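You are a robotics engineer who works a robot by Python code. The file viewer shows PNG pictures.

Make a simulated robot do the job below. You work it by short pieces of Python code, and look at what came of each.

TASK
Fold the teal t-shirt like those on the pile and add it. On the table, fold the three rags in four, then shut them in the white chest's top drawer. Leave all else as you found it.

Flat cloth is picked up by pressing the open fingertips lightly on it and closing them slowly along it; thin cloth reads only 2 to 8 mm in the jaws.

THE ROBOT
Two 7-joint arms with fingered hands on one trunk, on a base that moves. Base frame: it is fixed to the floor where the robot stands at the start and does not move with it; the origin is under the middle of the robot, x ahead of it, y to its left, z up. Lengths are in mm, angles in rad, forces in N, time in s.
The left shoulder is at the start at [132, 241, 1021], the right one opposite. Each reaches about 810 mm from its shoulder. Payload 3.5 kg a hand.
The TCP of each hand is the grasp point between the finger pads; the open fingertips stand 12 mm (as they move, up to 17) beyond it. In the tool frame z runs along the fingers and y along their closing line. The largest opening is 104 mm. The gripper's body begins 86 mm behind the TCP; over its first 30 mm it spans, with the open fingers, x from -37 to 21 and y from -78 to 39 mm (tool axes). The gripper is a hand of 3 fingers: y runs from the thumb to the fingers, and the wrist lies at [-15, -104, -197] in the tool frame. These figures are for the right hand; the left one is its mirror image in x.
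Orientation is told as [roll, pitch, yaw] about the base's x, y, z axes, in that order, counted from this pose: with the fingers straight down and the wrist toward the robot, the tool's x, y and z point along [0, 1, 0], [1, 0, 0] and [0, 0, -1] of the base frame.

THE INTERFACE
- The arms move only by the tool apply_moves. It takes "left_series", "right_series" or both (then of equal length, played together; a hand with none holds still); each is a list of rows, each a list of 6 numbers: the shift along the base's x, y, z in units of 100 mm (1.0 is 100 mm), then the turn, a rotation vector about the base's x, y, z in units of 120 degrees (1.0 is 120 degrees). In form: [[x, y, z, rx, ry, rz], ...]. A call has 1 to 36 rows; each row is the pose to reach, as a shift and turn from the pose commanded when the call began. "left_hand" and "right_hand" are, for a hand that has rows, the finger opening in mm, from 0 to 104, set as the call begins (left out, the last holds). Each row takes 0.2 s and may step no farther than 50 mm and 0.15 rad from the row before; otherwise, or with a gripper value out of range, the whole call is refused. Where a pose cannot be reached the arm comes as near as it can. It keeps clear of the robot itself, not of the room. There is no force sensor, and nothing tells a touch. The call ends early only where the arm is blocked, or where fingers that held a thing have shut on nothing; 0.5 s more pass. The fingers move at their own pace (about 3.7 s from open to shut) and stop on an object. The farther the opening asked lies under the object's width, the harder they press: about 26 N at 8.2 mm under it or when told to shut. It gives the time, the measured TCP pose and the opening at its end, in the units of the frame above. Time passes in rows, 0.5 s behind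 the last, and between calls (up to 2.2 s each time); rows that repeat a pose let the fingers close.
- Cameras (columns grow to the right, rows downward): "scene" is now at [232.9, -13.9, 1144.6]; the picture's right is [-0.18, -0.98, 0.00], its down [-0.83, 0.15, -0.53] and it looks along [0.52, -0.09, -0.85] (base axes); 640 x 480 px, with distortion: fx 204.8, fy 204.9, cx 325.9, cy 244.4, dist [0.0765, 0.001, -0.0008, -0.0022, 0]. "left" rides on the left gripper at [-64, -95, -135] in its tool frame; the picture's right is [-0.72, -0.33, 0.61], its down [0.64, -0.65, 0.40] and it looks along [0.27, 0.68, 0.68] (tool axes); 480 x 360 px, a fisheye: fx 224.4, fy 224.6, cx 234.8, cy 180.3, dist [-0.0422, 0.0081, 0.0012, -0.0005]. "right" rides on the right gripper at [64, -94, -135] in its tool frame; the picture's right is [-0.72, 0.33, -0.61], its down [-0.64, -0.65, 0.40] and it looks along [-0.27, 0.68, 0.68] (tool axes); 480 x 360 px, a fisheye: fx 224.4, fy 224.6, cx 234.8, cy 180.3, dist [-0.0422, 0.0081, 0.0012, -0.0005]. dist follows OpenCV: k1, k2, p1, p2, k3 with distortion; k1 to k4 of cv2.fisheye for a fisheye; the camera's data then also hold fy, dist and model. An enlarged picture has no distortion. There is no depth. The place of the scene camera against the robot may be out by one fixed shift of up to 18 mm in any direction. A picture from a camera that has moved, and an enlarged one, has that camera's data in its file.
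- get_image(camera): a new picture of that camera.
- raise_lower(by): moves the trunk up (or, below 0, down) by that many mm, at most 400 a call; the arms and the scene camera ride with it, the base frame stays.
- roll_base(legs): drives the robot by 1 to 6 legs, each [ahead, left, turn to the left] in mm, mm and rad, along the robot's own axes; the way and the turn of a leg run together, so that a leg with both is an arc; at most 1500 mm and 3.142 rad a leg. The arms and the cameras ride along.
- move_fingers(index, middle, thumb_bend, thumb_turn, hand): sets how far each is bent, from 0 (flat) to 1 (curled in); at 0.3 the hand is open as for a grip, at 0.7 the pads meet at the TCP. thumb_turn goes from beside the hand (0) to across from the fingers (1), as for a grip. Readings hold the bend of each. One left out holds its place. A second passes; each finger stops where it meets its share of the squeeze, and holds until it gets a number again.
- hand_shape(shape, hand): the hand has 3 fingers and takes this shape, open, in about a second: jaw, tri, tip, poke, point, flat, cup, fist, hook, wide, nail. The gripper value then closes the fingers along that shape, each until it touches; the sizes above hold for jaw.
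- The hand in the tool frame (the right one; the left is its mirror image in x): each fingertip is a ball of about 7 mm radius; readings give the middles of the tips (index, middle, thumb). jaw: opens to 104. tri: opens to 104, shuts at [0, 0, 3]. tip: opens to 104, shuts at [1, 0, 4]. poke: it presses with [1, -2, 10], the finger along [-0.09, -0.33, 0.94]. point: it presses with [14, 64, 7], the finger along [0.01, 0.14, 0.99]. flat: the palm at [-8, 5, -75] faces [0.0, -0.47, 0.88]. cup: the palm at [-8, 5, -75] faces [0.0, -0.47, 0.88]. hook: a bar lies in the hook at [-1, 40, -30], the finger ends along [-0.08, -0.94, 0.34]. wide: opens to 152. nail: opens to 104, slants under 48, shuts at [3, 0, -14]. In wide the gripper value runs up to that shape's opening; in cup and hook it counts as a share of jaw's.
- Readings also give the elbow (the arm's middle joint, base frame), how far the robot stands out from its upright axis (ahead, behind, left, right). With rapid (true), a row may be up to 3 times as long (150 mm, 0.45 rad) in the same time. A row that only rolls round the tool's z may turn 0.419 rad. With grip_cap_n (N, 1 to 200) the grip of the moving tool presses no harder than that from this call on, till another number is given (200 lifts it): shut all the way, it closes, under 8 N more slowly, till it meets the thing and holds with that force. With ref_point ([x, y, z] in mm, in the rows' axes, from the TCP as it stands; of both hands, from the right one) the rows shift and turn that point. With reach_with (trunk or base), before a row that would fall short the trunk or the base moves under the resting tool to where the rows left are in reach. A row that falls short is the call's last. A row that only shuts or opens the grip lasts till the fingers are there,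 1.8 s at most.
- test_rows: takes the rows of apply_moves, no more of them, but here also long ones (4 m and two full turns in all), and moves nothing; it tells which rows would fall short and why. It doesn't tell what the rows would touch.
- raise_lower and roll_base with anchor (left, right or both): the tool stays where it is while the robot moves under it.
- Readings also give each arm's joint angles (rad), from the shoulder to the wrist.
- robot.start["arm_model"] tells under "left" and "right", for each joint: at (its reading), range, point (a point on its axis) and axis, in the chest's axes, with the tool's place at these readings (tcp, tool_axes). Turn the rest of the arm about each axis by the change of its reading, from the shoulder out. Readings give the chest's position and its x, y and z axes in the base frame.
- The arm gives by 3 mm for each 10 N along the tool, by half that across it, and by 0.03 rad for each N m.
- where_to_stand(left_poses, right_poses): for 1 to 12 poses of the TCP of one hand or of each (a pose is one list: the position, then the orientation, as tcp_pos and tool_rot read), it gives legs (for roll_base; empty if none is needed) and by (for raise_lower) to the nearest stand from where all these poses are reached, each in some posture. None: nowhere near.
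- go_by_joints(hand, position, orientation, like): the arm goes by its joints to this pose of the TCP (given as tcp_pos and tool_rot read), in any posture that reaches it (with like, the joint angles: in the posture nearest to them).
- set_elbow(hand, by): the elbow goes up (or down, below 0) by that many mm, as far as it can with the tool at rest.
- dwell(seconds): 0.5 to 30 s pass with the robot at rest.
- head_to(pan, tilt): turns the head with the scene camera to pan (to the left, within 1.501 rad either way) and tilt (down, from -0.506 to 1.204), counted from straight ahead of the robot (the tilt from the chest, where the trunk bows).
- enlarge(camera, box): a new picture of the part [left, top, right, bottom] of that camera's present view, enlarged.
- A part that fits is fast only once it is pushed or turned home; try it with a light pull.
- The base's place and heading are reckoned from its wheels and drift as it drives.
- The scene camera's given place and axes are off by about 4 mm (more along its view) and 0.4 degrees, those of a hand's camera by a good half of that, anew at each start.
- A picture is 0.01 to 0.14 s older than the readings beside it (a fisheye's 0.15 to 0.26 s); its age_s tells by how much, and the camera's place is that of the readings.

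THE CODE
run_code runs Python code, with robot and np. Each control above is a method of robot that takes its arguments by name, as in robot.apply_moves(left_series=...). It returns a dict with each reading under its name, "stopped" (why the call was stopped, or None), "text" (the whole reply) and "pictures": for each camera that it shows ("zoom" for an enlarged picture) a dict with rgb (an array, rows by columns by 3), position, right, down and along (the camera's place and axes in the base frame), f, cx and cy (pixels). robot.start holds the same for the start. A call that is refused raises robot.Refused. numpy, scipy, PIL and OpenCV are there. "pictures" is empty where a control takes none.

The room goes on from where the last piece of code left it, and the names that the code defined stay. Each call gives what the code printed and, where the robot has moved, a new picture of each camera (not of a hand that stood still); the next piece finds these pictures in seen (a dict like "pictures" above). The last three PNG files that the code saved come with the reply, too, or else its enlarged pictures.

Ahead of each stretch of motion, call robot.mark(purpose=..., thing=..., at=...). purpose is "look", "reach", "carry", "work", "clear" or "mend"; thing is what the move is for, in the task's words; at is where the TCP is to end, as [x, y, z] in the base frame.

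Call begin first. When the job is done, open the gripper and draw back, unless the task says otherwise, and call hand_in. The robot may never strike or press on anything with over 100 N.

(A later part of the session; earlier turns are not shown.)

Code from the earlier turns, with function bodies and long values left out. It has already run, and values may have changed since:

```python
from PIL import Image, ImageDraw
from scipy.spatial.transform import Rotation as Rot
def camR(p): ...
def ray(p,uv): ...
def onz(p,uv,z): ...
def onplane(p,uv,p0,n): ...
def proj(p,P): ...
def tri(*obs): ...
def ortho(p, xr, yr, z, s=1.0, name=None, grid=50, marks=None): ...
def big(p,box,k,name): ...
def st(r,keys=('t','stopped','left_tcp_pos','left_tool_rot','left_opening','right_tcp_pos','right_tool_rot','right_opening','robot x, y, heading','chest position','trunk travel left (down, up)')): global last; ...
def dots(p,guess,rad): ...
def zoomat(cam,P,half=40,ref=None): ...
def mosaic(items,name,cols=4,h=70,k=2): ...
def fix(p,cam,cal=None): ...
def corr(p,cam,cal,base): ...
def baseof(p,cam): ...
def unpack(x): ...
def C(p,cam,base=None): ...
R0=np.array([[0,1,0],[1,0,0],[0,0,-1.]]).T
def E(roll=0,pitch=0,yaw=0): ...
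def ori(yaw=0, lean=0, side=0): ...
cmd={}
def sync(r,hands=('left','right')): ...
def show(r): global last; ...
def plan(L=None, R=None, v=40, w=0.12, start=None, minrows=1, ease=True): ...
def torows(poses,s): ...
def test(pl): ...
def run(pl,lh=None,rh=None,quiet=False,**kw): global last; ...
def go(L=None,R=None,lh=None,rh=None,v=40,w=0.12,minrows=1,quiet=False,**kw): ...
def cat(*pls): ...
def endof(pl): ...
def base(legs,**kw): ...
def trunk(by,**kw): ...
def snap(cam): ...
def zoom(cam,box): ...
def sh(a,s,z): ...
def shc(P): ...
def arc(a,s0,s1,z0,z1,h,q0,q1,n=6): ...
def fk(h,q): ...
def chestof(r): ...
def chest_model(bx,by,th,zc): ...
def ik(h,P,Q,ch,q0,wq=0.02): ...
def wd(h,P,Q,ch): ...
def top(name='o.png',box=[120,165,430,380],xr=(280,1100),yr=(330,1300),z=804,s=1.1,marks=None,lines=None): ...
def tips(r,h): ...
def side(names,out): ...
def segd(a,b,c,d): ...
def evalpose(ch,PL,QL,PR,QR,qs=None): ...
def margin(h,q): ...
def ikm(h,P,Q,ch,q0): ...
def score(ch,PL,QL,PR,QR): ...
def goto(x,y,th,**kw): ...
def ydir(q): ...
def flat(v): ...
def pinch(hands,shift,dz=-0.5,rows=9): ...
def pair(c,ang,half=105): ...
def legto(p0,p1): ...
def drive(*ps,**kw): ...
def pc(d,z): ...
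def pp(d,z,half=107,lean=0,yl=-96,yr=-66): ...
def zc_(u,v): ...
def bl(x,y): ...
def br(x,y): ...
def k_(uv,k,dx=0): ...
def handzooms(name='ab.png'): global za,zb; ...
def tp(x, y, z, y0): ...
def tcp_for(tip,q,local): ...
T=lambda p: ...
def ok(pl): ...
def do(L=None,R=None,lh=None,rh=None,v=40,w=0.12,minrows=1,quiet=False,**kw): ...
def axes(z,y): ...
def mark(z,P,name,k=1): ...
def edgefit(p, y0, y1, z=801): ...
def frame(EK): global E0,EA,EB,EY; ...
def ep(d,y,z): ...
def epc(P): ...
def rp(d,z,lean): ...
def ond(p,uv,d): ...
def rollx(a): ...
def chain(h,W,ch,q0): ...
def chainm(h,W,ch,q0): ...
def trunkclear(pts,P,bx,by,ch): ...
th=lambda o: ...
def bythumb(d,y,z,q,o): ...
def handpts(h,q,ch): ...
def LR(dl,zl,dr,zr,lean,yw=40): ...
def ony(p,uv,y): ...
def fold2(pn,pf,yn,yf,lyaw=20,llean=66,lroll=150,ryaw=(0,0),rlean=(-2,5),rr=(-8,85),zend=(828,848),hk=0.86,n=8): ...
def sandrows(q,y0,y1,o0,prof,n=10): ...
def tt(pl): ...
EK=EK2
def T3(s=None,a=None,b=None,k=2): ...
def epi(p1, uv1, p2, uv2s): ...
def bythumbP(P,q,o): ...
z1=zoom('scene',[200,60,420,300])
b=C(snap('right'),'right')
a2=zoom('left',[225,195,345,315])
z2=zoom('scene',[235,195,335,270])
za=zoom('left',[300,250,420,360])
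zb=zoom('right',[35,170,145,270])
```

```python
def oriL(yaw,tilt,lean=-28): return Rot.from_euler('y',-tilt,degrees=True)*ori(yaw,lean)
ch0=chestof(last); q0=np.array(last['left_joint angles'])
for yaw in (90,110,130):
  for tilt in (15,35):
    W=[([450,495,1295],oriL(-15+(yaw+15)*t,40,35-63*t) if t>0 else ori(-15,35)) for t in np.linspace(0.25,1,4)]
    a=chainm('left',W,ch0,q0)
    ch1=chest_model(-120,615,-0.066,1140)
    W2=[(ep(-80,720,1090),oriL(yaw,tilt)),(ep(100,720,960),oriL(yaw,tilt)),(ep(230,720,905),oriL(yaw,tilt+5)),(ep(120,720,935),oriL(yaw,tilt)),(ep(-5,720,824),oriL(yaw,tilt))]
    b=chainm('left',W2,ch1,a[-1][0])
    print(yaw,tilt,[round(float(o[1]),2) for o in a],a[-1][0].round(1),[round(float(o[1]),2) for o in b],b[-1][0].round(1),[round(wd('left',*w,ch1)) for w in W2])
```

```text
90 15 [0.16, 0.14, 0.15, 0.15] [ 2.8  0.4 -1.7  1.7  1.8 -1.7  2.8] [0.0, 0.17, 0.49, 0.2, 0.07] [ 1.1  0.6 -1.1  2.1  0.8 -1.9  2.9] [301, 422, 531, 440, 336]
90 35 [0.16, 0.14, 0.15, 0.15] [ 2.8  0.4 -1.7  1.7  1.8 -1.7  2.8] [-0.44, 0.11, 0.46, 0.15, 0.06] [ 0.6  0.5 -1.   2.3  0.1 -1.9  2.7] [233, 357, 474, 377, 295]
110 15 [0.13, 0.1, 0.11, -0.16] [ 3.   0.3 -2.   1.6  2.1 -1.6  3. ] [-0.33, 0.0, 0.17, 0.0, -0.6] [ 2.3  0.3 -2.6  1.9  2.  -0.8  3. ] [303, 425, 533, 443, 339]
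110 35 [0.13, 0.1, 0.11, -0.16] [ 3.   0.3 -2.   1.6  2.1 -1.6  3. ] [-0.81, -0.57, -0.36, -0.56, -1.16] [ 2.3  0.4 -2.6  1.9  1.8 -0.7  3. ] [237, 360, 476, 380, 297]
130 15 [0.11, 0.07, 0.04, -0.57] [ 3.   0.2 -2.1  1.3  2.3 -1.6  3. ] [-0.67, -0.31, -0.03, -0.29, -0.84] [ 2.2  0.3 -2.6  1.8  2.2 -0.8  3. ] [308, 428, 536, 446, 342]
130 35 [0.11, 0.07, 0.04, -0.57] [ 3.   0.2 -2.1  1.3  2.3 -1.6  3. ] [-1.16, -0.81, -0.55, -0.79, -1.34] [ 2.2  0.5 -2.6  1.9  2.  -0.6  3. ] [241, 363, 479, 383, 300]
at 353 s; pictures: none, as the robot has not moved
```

```python
for yaw in (65,80):
  for lean,tilt in ((-20,20),(-10,10),(-5,25),(-30,25)):
    W=[([450,495,1295],oriL(-15+(yaw+15)*t,40*t,35-55*t)) for t in np.linspace(0.25,1,4)]
    a=chainm('left',W,ch0,q0)
    ch1=chest_model(-130,615,-0.066,1140)
    W2=[(ep(-50,720,1090),oriL(yaw,tilt,lean)),(ep(100,720,960),oriL(yaw,tilt,lean)),(ep(225,720,905),oriL(yaw,tilt+5,lean)),(ep(120,720,935),oriL(yaw,tilt,lean)),(ep(-5,720,824),oriL(yaw,tilt,lean))]
    b=chainm('left',W2,ch1,a[-1][0])
    print(yaw,lean,tilt,[round(float(o[1]),2) for o in a],a[-1][0].round(1),[round(float(o[1]),2) for o in b],b[-1][0].round(1),[round(wd('left',*w,ch1)) for w in W2])
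```

```text
65 -20 20 [0.31, 0.2, 0.16, 0.2] [ 2.8  0.4 -1.7  1.7  1.7 -1.8  2.5] [0.26, 0.46, 0.64, 0.5, 0.21] [ 1.5  0.6 -1.7  2.1  0.8 -1.8  2.8] [313, 412, 517, 431, 334]
65 -10 10 [0.31, 0.2, 0.16, 0.2] [ 2.8  0.4 -1.7  1.7  1.7 -1.8  2.5] [0.3, 0.49, 0.49, 0.5, 0.13] [ 1.8  0.4 -2.   2.   1.1 -1.7  2.9] [348, 446, 549, 464, 367]
65 -5 25 [0.31, 0.2, 0.16, 0.2] [ 2.8  0.4 -1.7  1.7  1.7 -1.8  2.5] [0.04, 0.19, 0.5, 0.24, -0.05] [ 1.5  0.4 -1.9  2.1  0.7 -2.   3. ] [305, 406, 514, 426, 349]
65 -30 25 [0.31, 0.2, 0.16, 0.2] [ 2.8  0.4 -1.7  1.7  1.7 -1.8  2.5] [0.24, 0.5, 0.73, 0.52, 0.32] [ 1.3  0.7 -1.5  2.2  0.7 -1.7  2.7] [296, 397, 504, 416, 317]
80 -20 20 [0.28, 0.16, 0.13, 0.16] [ 2.8  0.3 -1.7  1.6  1.8 -1.8  2.7] [0.03, 0.23, 0.5, 0.28, 0.03] [ 1.2  0.5 -1.4  2.1  0.7 -2.   2.8] [322, 420, 524, 438, 341]
80 -10 10 [0.28, 0.16, 0.13, 0.16] [ 2.8  0.3 -1.7  1.6  1.8 -1.8  2.7] [0.2, 0.36, 0.4, 0.4, 0.0] [ 1.6  0.4 -1.7  1.9  1.1 -1.9  3. ] [365, 464, 566, 482, 384]
80 -5 25 [0.28, 0.16, 0.13, 0.16] [ 2.8  0.3 -1.7  1.6  1.8 -1.8  2.7] [-0.03, 0.02, 0.38, 0.06, -0.25] [ 1.4  0.4 -1.7  2.   0.7 -2.   3. ] [327, 427, 533, 446, 365]
80 -30 25 [0.28, 0.16, 0.13, 0.16] [ 2.8  0.3 -1.7  1.6  1.8 -1.8  2.7] [0.01, 0.29, 0.53, 0.36, 0.17] [ 1.   0.7 -1.2  2.2  0.5 -1.8  2.7] [294, 395, 503, 414, 317]
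at 353 s; pictures: none, as the robot has not moved
```

```python
qe=oriL(72,36,-22)
L=[([450,495,1296],oriL(15,36*0.5+8,12)),([450,495,1297],oriL(45,32,-6)),([450,495,1297],qe)]
qR=rollx(112)*ori(EY,0)
R=[([392,180,945],rollx(88)*ori(EY,3)),([405,260,955],rollx(102)*ori(EY,0)),([415,335,955],qR)]
pl=plan(L,R,40,0.085); tt(pl)
pl2=plan(L+[L[-1]],R+[([430,435,995],qR)],40,0.1); tt(pl2)
```

```text
19 every row is in reach left 
19 every row is in reach left
at 353 s; pictures: scene
```

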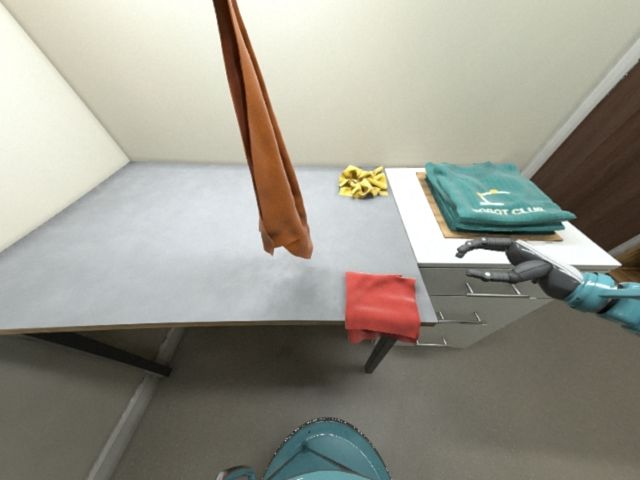

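```python
R=[([392,180,952],rollx(88)*ori(EY,3)),([405,260,968],rollx(102)*ori(EY,0)),([412,335,972],qR)]
robot.mark(purpose='reach',thing='orange rag',at=[430.,430.,995.])
r=do(L=L,R=R,rh=36,v=40,w=0.085)
```

```text
t 357.4 stopped None base [-39.5, 433.7, -0.059] chest [26.1, 427.8, 1140.5] out [520.0, 240.0, 380.0, 530.0]
  left: [450.0, 495.0, 1297.6] rot [-34.4   7.7  62.8] open 0.0 err [0.  0.  0.6] elbow [243.0, 734.0, 1370.0] q [2.68, 0.36, -1.58, 1.58, 1.68, -1.91, 2.5]
  right: [411.3, 335.5, 972.9] rot [112.1   0.   -3.8] open 37.4 err [-0.7  0.5  0.9] elbow [199.0, -46.0, 1040.0] q [1.32, 0.91, -1.98, 1.98, -1.68, -0.93, -1.79]
at 357 s; pictures: scene, right, left
```

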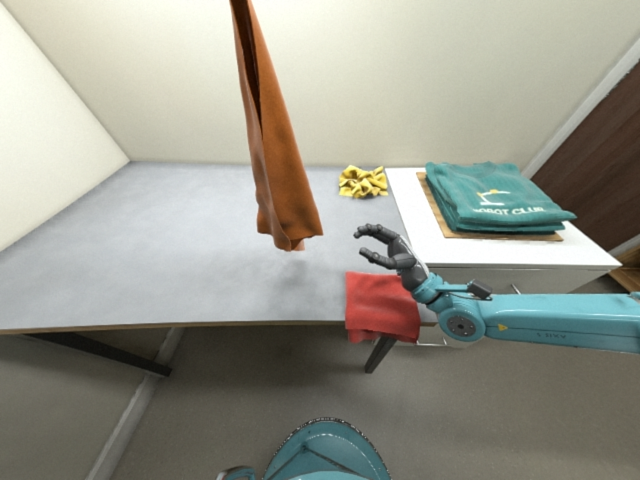

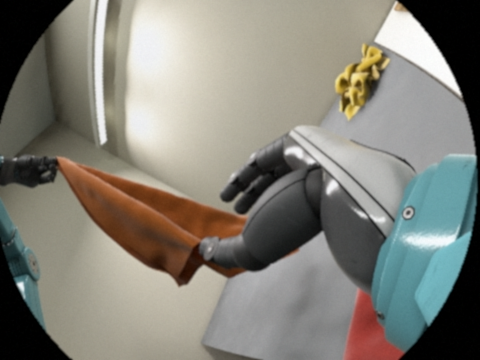

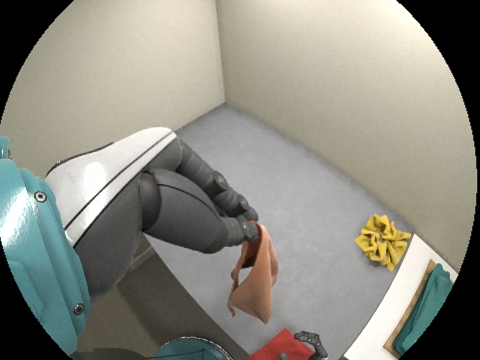

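```python
def sv(z,name,k=2): Image.fromarray(z['rgb']).resize((z['rgb'].shape[1]*k,z['rgb'].shape[0]*k),Image.BICUBIC).save(name)
z2=zoom('scene',[260,185,360,260]); zb=zoom('right',[110,110,260,260]); sv(z2,'z2.png'); sv(zb,'b.png')
a=snap('left'); Image.fromarray(a['rgb']).resize((960,720),Image.BICUBIC).save('a.png')
```

```text
at 358 s; pictures: z2.png, b.png, a.png
```

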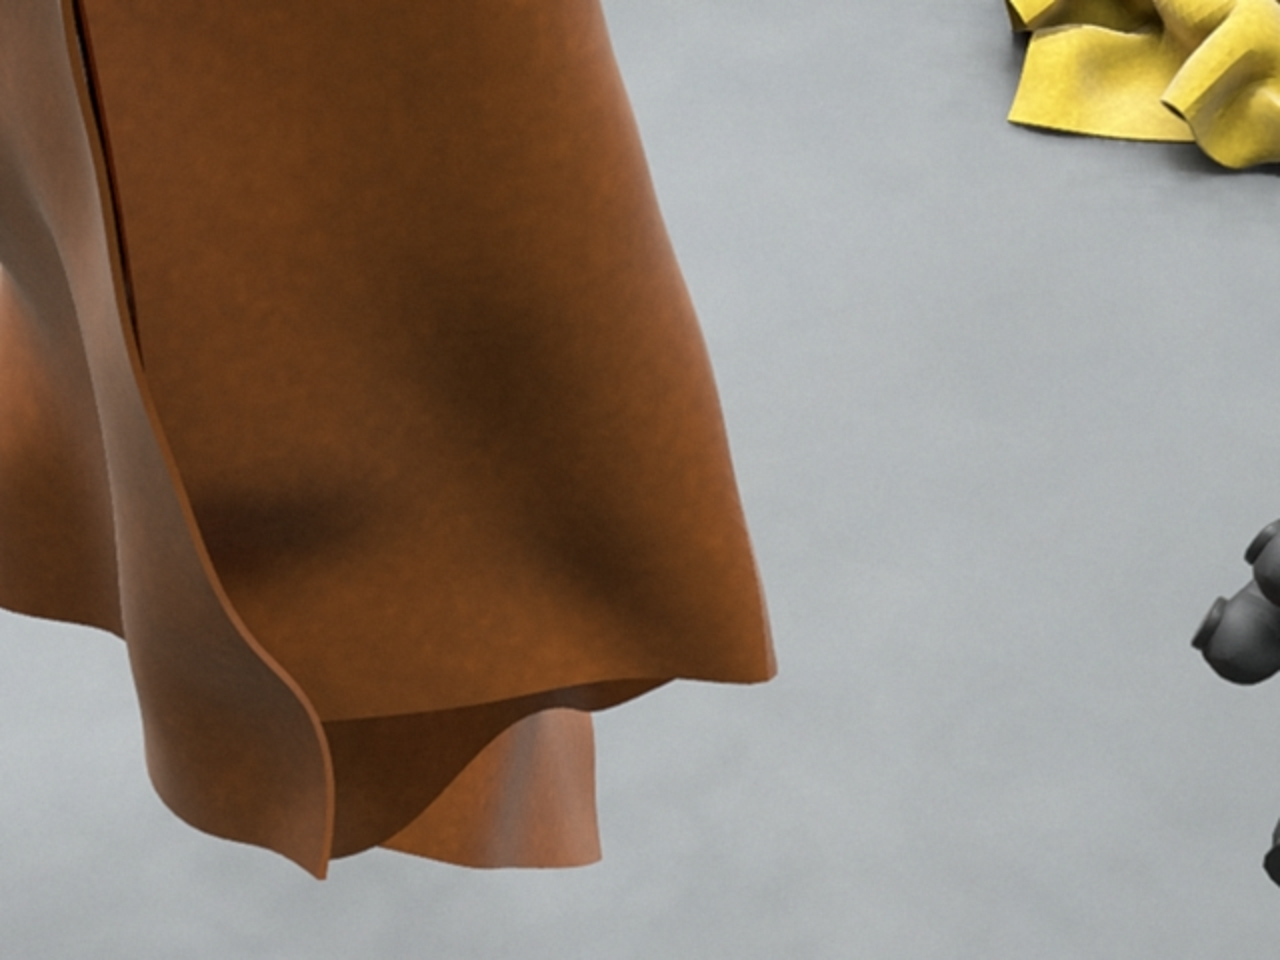

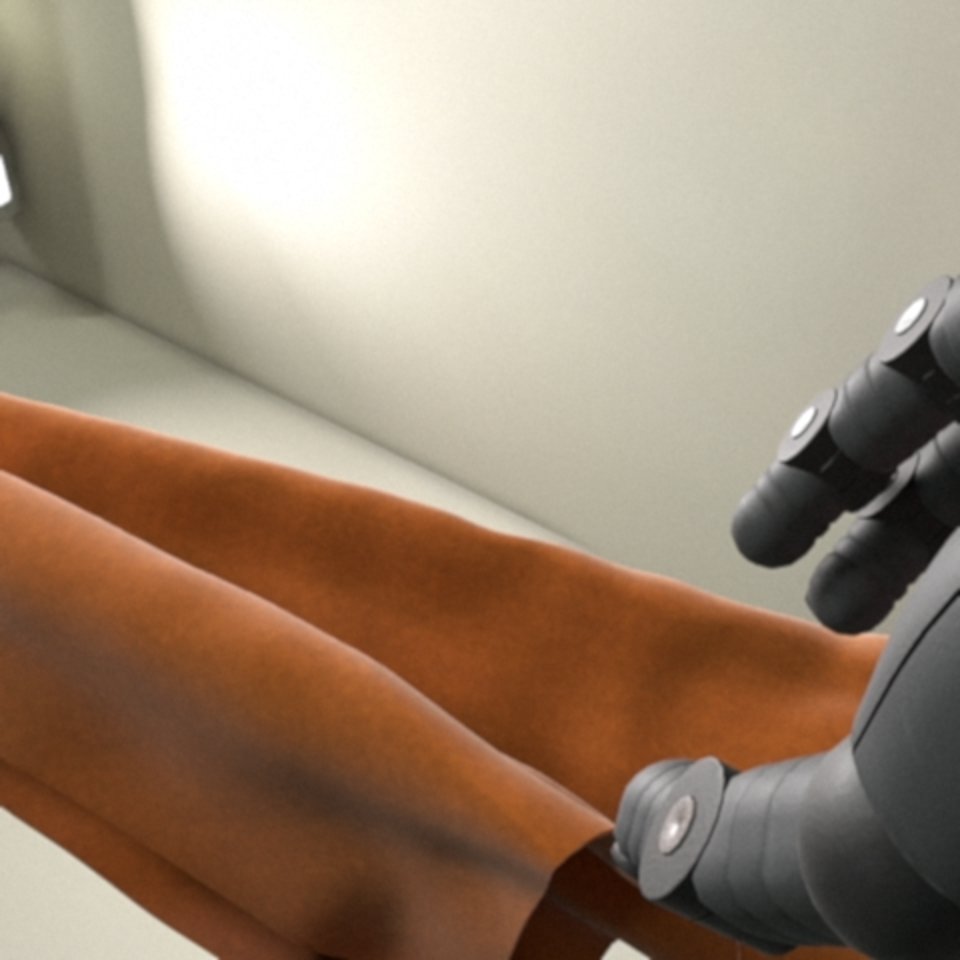

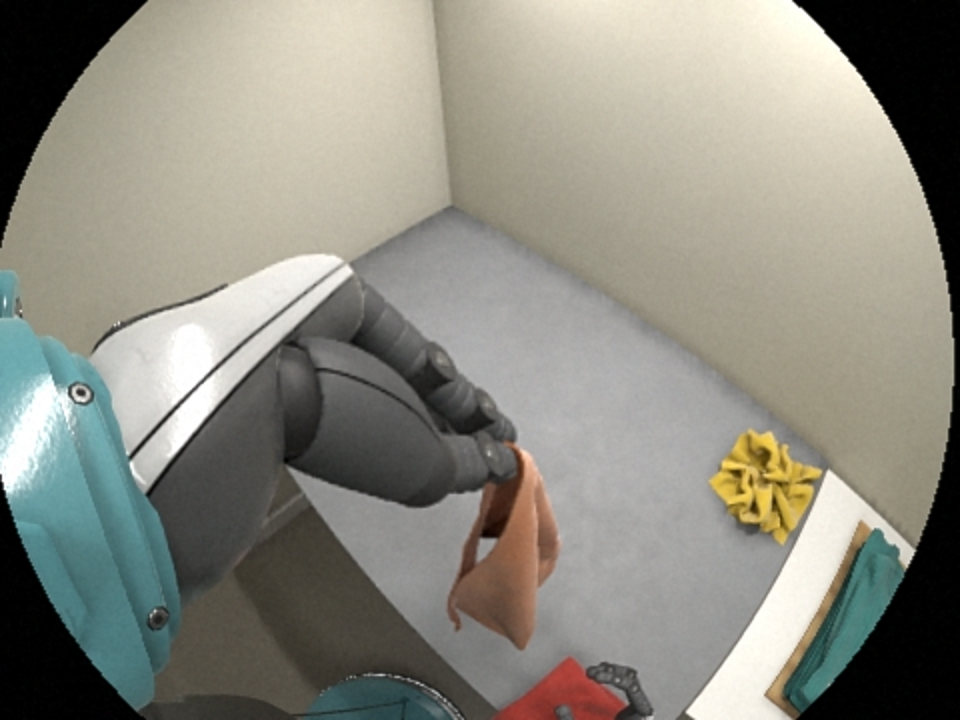

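```python
a2=zoom('left',[205,205,325,335]); sv(a2,'a.png'); b2=zoom('right',[20,130,110,220]); sv(b2,'b.png')
zb=zoom('right',[130,210,230,310]); sv(zb,'b2.png')
```

```text
at 358 s; pictures: a.png, b.png, b2.png
```

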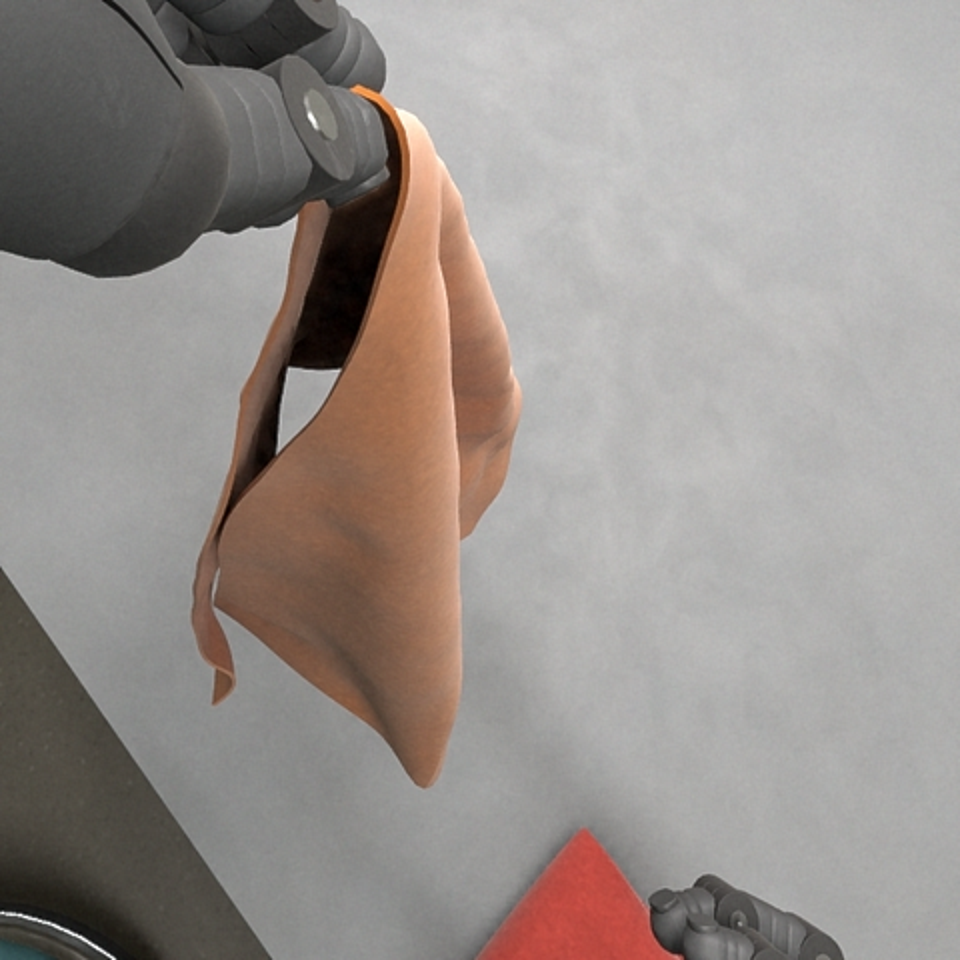

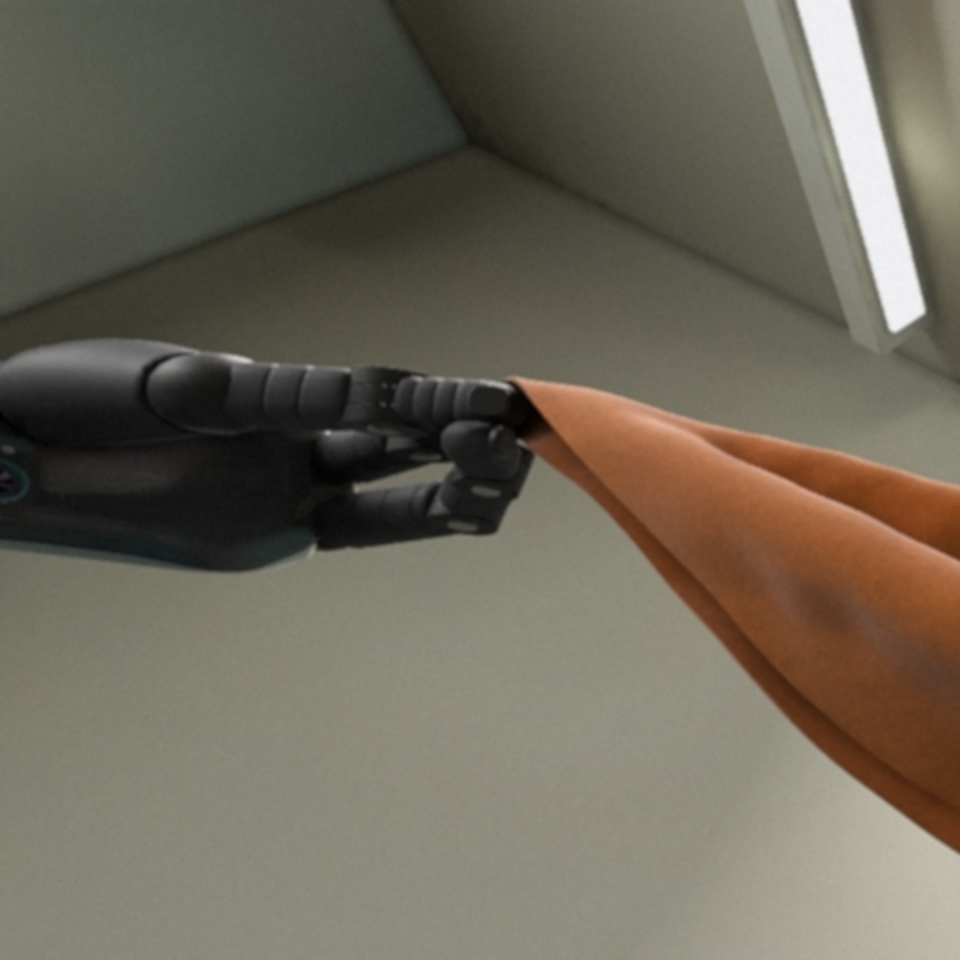

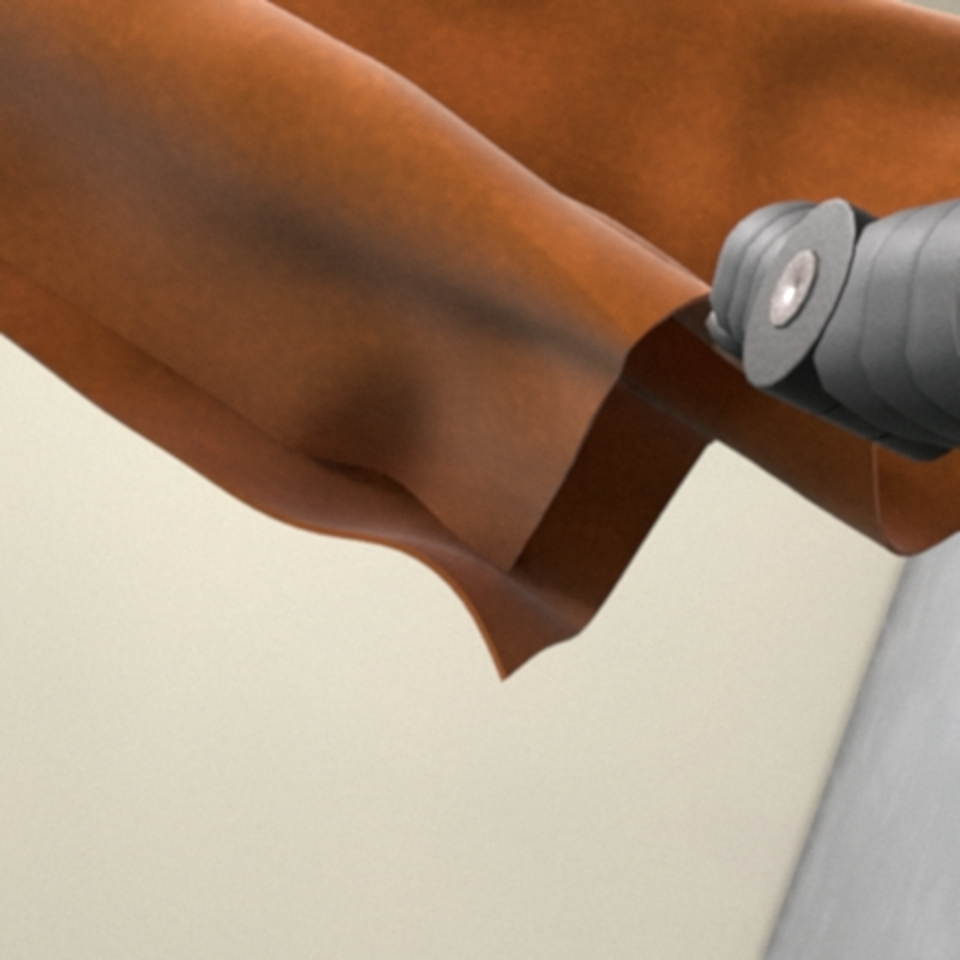

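```python
z2=zoom('scene',[260,205,330,258]); za=zoom('left',[215,275,275,335]); zb=zoom('right',[150,235,220,305]); sv(z2,'z2.png'); sv(za,'a.png'); sv(zb,'b.png')
```

```text
at 358 s; pictures: z2.png, a.png, b.png
```

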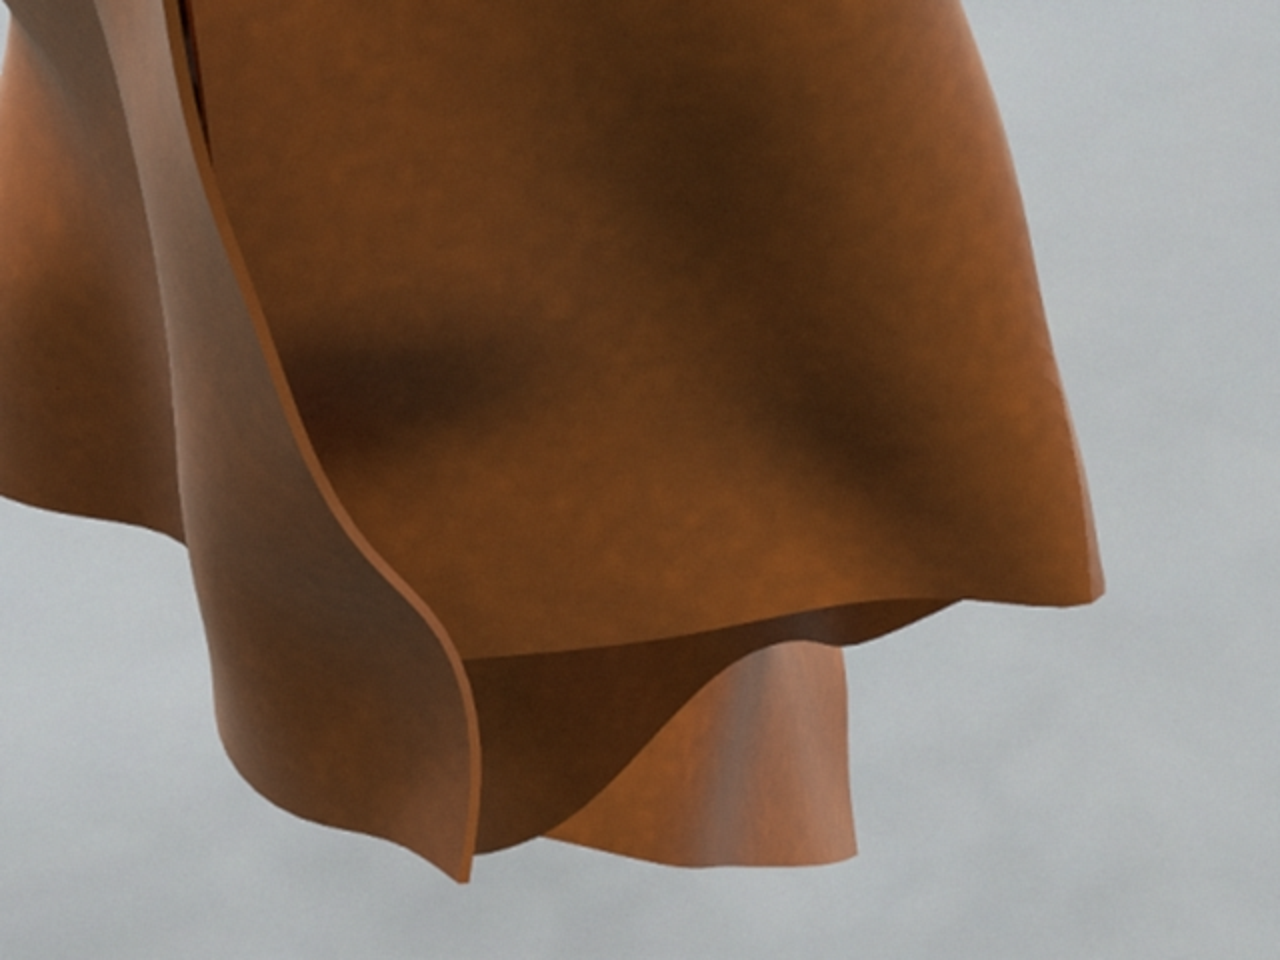

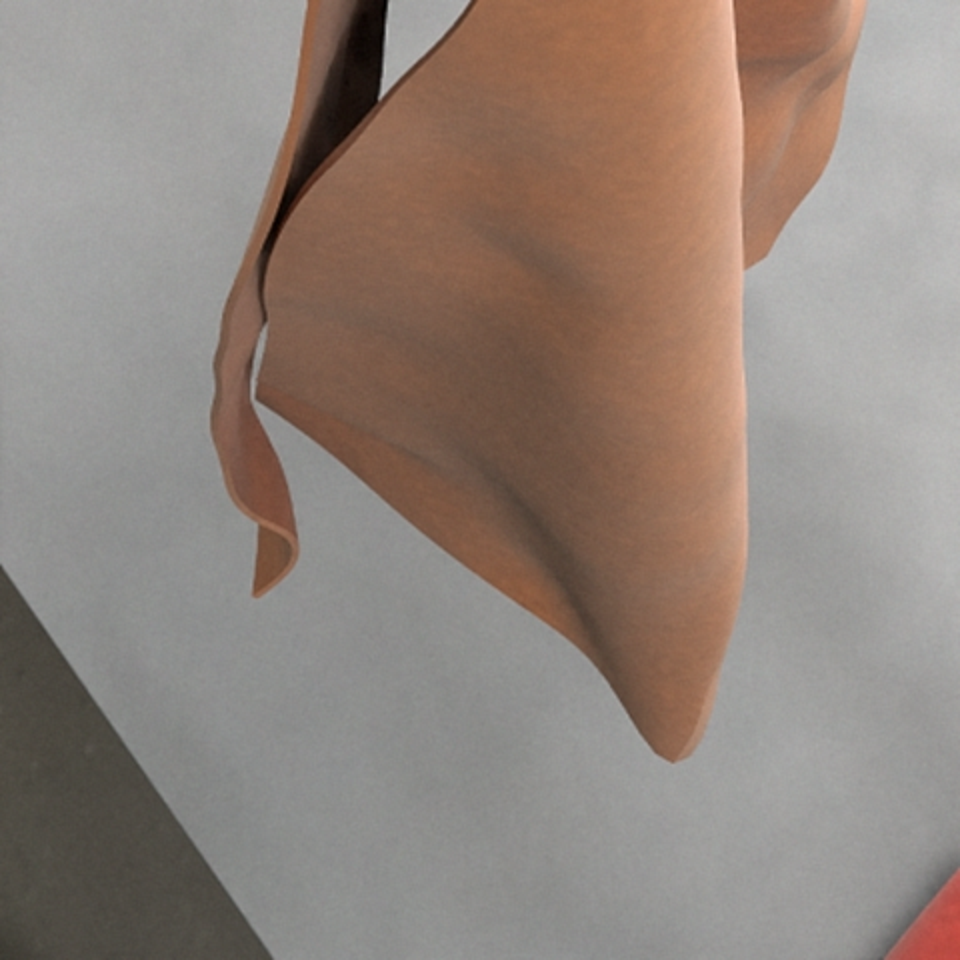

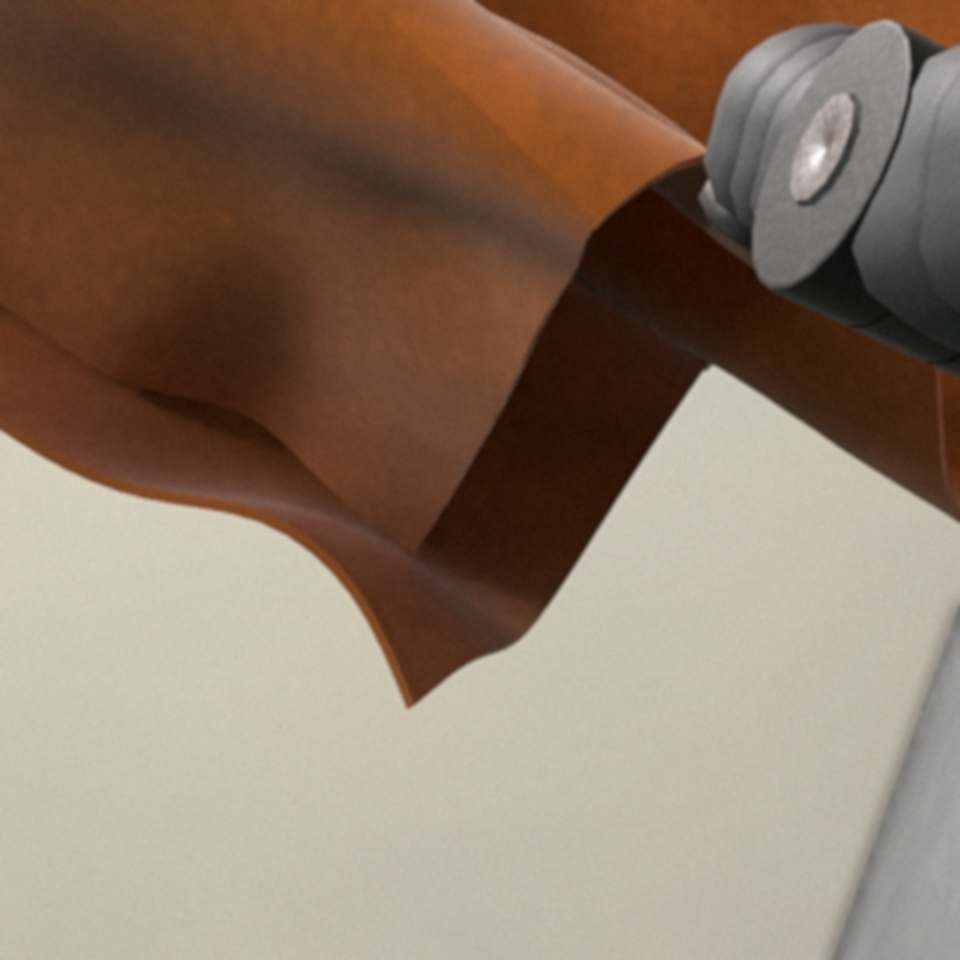

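```python
Dt=T3((465,882),(255,598),(409,708)); Bt=T3(None,(256,398),(415,553)); Ft=T3((1100,598),(675,762))
de=[(465,882),(480,770),(462,670),(420,600),(350,525),(280,370),(200,170)]
for uv in [(375,630),(320,550),(240,510),(120,487),(0,430)]: epi(zb,uv,z2,de)
for uv in [(470,662),(525,637)]: epi(zb,uv,z2,[(465,882),(385,842),(290,818),(235,775),(213,700)])
for uv in [(600,530),(705,372)]: epi(zb,uv,z2,[(213,700),(190,550),(130,522),(0,495)])
print(last['right_fingertips'])
```

```text
[380.2 481.7 984.6] [1.2 2.3 1.6]
[399.7 500.2 992.2] [1.9 1.9]
[407.8 418.9 993. ] [0.8 0.8]
(375, 630) [386.5 479.8 991.2] [0. 0.]
(320, 550) [ 391.1  479.5 1001. ] [0. 0.]
(240, 510) [ 391.7  481.3 1011.5] [0. 0.]
(120, 487) [ 389.5  485.3 1025.3] [0. 0.]
(0, 430) [ 390.1  488.4 1041.3] [0. 0.]
(470, 662) [390.7 490.2 980. ] [0. 0.]
(525, 637) [399.3 502.3 975.3] [0. 0.]
(600, 530) [418.  512.4 972.5] [0.2 0.2]
(705, 372) [446.2 520.8 968.3] [0. 0.]
[[5.8, 25.4, 3.4], [-11.5, 24.9, 3.3], [-0.2, -26.2, 1.6]]
at 358 s; pictures: none, as the robot has not moved
```

```python
def sidegrab(phi,el):
    a,e=np.radians(phi),np.radians(el); return axes([np.cos(a)*np.cos(e),np.sin(a)*np.cos(e),np.sin(e)],[np.sin(a),-np.cos(a),0])
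def zdir(q): return q.as_matrix()@R0@np.array([0,0,1.])
G=np.array([392,491,986.])
for phi,el in ((48,22),(56,22),(64,22)):
    q=sidegrab(phi,el); P=G-6*ydir(q)-3*zdir(q)
    R=[(np.array([350,395,962.]),sidegrab(phi+12,el)),(P-45*zdir(q),q),(P,q)]
    print(phi,el,end=' '); tt(plan(None,R,[30,20,12],0.12))
```

```text
48 22 11 right hand would fall short: row 6, 7, 8, 9, 10 (row 6: the arm would meet the robot's body; short by 6.0 mm and 0.017 rad; another posture of the arm reaches the last pose; with reach_with the robot looks for a place from which the rows are in reach) right 
56 22 10 every row is in reach right 
64 22 10 every row is in reach right
at 358 s; pictures: scene
```

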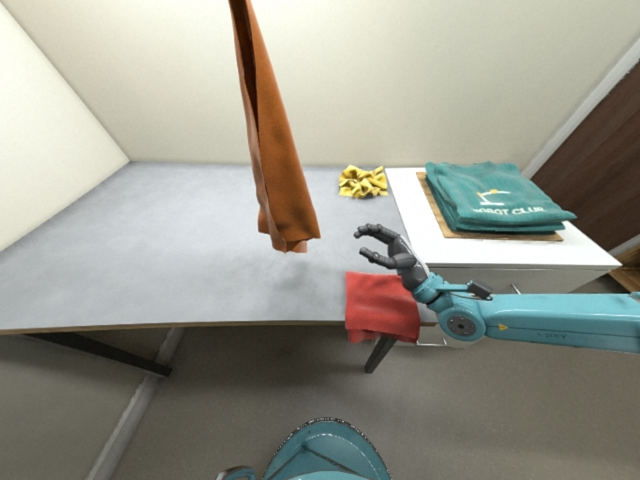

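```python
q=sidegrab(56,22); P=G-10*ydir(q)-3*zdir(q)
R=[(np.array([356,395,962.]),sidegrab(68,22)),(P-45*zdir(q),q),(P,q)]
robot.mark(purpose='reach',thing='orange rag',at=[float(x) for x in P])
r=do(R=R,rh=26,v=[30,20,12],w=0.12)
print(tips(r,'right'))
z2=zoom('scene',[260,212,330,265]); za=zoom('left',[205,280,275,350]); zb=zoom('right',[165,165,265,265]); sv(z2,'z2.png'); sv(za,'a.png'); sv(zb,'b.png')
```

```text
t 360.6 stopped None base [-39.5, 433.6, -0.059] chest [26.3, 427.8, 1140.3] out [510.0, 240.0, 380.0, 350.0]
  left: [450.2, 494.9, 1297.4] rot [-34.3   7.6  62.7] open 0.0 err [ 0.2 -0.1  0.4] elbow [243.0, 734.0, 1369.0] q [2.68, 0.36, -1.58, 1.58, 1.68, -1.91, 2.5]
  right: [382.1, 494.8, 985.5] rot [111.9  -0.1 -33.9] open 26.2 err [-0.1  0.5  0.6] elbow [225.0, 128.0, 911.0] q [0.92, 0.25, -1.73, 1.99, -1.19, -1.44, -2.9]
[[399.3 485.6 991.9]
 [403.1 490.8 977.5]
 [366.1 508.6 986.7]]
at 361 s; pictures: scene, right, z2.png, a.png, b.png
```

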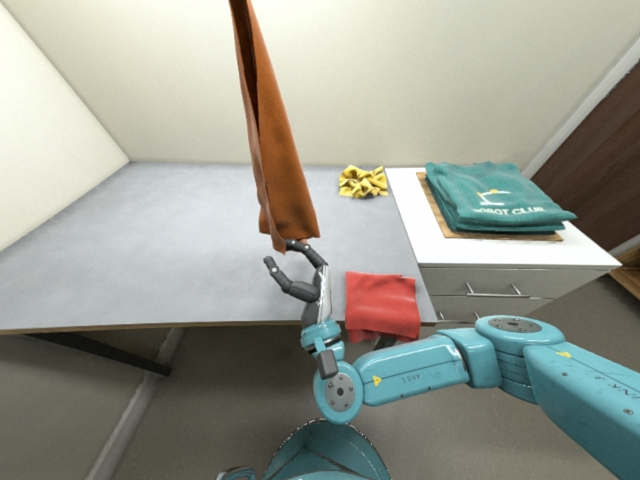

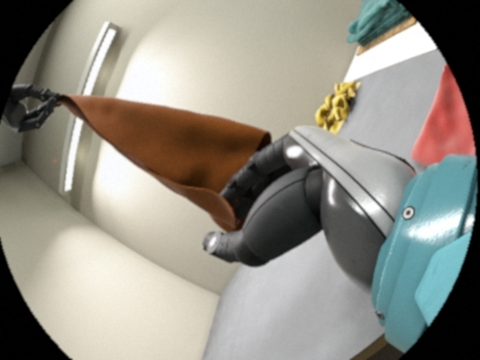

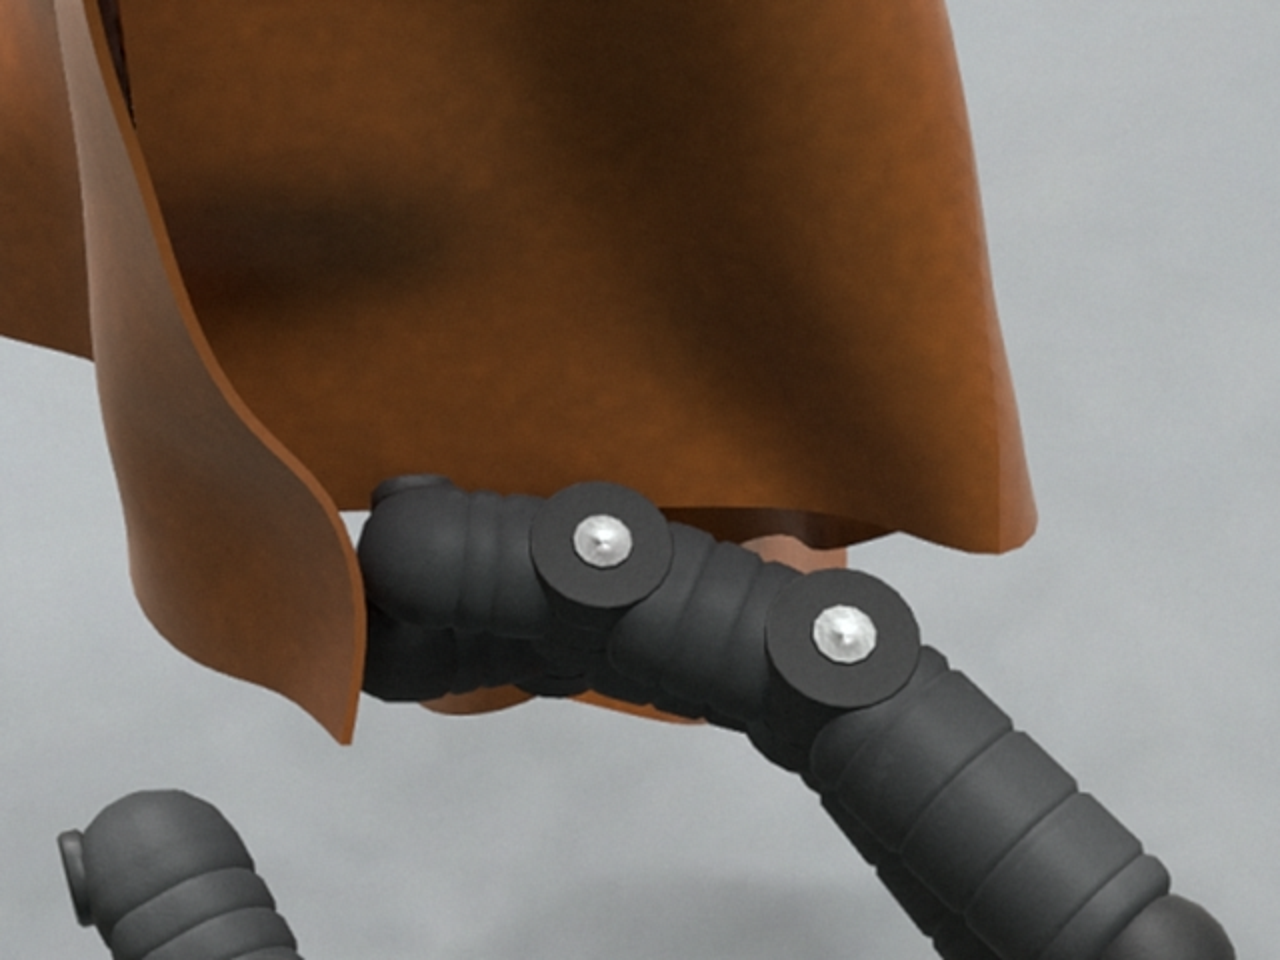

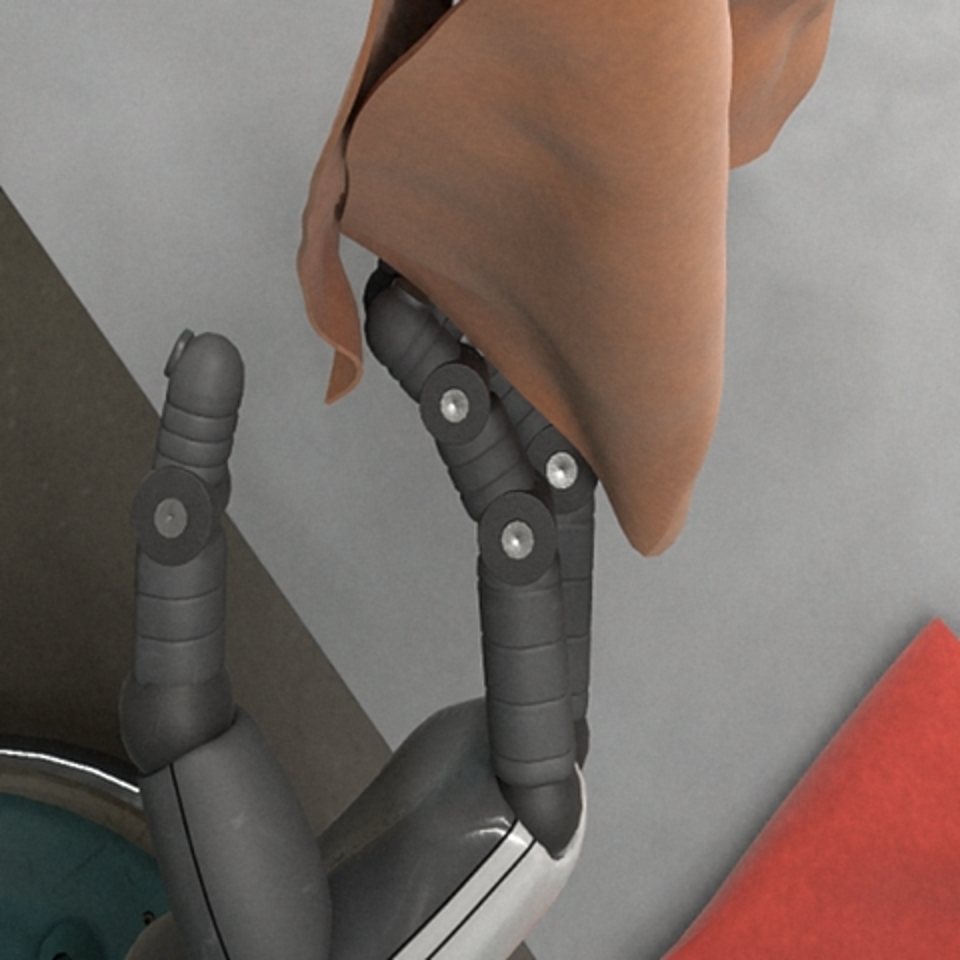

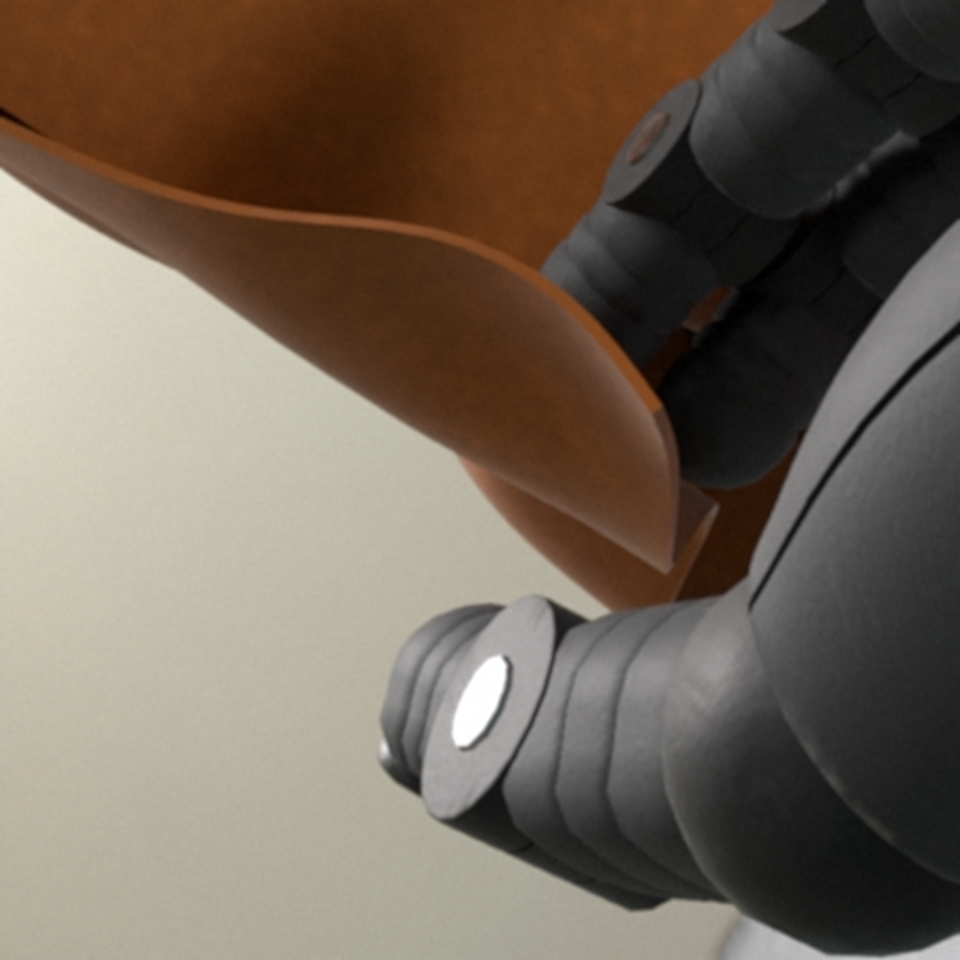

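```python
p,q=cmd['right']
r=do(R=[(p+7*ydir(q)+3*zdir(q)+[0,0,2],q)],rh=0,minrows=5,quiet=True); print(r['right_fingertips'])
qLh=oriL(70,22,-28); qRh=rollx(18)*ori(EY+12,12)
L=[([440,515,1285],oriL(72,32,-24)),([415,530,1245],oriL(71,26,-27)),([400,528,1200],qLh)]
R=[([385,410,1025],rollx(92)*ori(EY-15,5)),([380,285,1140],rollx(50)*ori(EY,10)),([380,243,1195],qRh)]
robot.mark(purpose='work',thing='orange rag',at=[380.,243.,1195.])
r=do(L=L,R=R,v=[26,32,22],w=0.12)
z1=zoom('scene',[190,20,470,300]); sv(z1,'z1.png')
```

```text
[[6.1, 3.9, 4.8], [-10.8, 2.4, 5.1], [-0.2, -10.9, 4.2]]
Traceback (most recent call last):
  File "code178", line 7, in <module>
    r=do(L=L,R=R,v=[26,32,22],w=0.12)
  File "code89", line 8, in do
    pl=plan(L,R,v,w,minrows=minrows); ok(pl); return run(pl,lh,rh,quiet,**kw)
                                      ~~^^^^
  File "code89", line 6, in ok
    raise RuntimeError('not run: '+t.split('fingertips at the last')[0])
RuntimeError: not run: right hand would fall short: row 7, 8, 9, 10, 11, 12, 13, 14, 15, 16, 17, 18 (row 7: joint 4 at its end (1 is at the shoulder); short by 6.0 mm and 0.035 rad; another posture of the arm reaches the last pose; with reach_with the robot looks for a place from which the rows are in reach)
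left
at 364 s; pictures: scene, right
```

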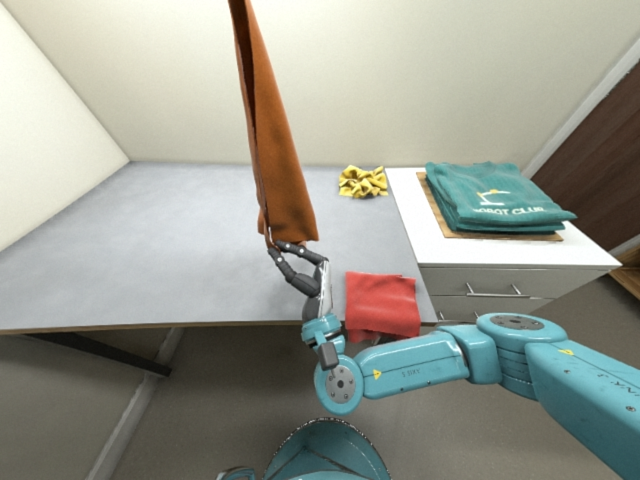

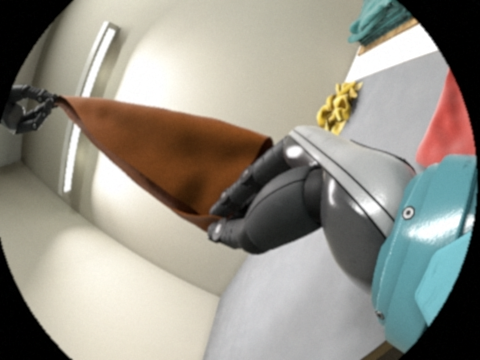

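```python
robot.mark(purpose='carry',thing='orange rag',at=[300.,675.,988.])
r=drive((-135,620,-0.066))
ze=zoom('scene',[130,240,330,340]); Image.fromarray(ze['rgb']).save('z.png')
EK2,m=edgefit(ze,720,1000); print(list(EK),list(EK2),m)
```

```text
t 366.4 stopped None base [-138.3, 618.2, -0.071] chest [-69.1, 612.3, 1140.3] out [510.0, 240.0, 380.0, 350.0]
  left: [355.3, 676.5, 1297.3] rot [-34.3   7.5  62.3] open 0.0 err [0. 0. 0.] elbow [149.0, 918.0, 1369.0] q [2.68, 0.36, -1.58, 1.58, 1.68, -1.91, 2.5]
  right: [294.5, 675.0, 988.3] rot [111.9  -0.1 -34.3] open 0.0 err [0. 0. 0.] elbow [130.0, 309.0, 914.0] q [0.93, 0.26, -1.72, 1.99, -1.17, -1.42, -2.89]
[np.float64(0.0687205682815867), np.float64(302.7457498603241)] [np.float64(0.07102453102453116), np.float64(300.56861471861464)] 1.0
at 367 s; pictures: scene, right, left, z.png
```

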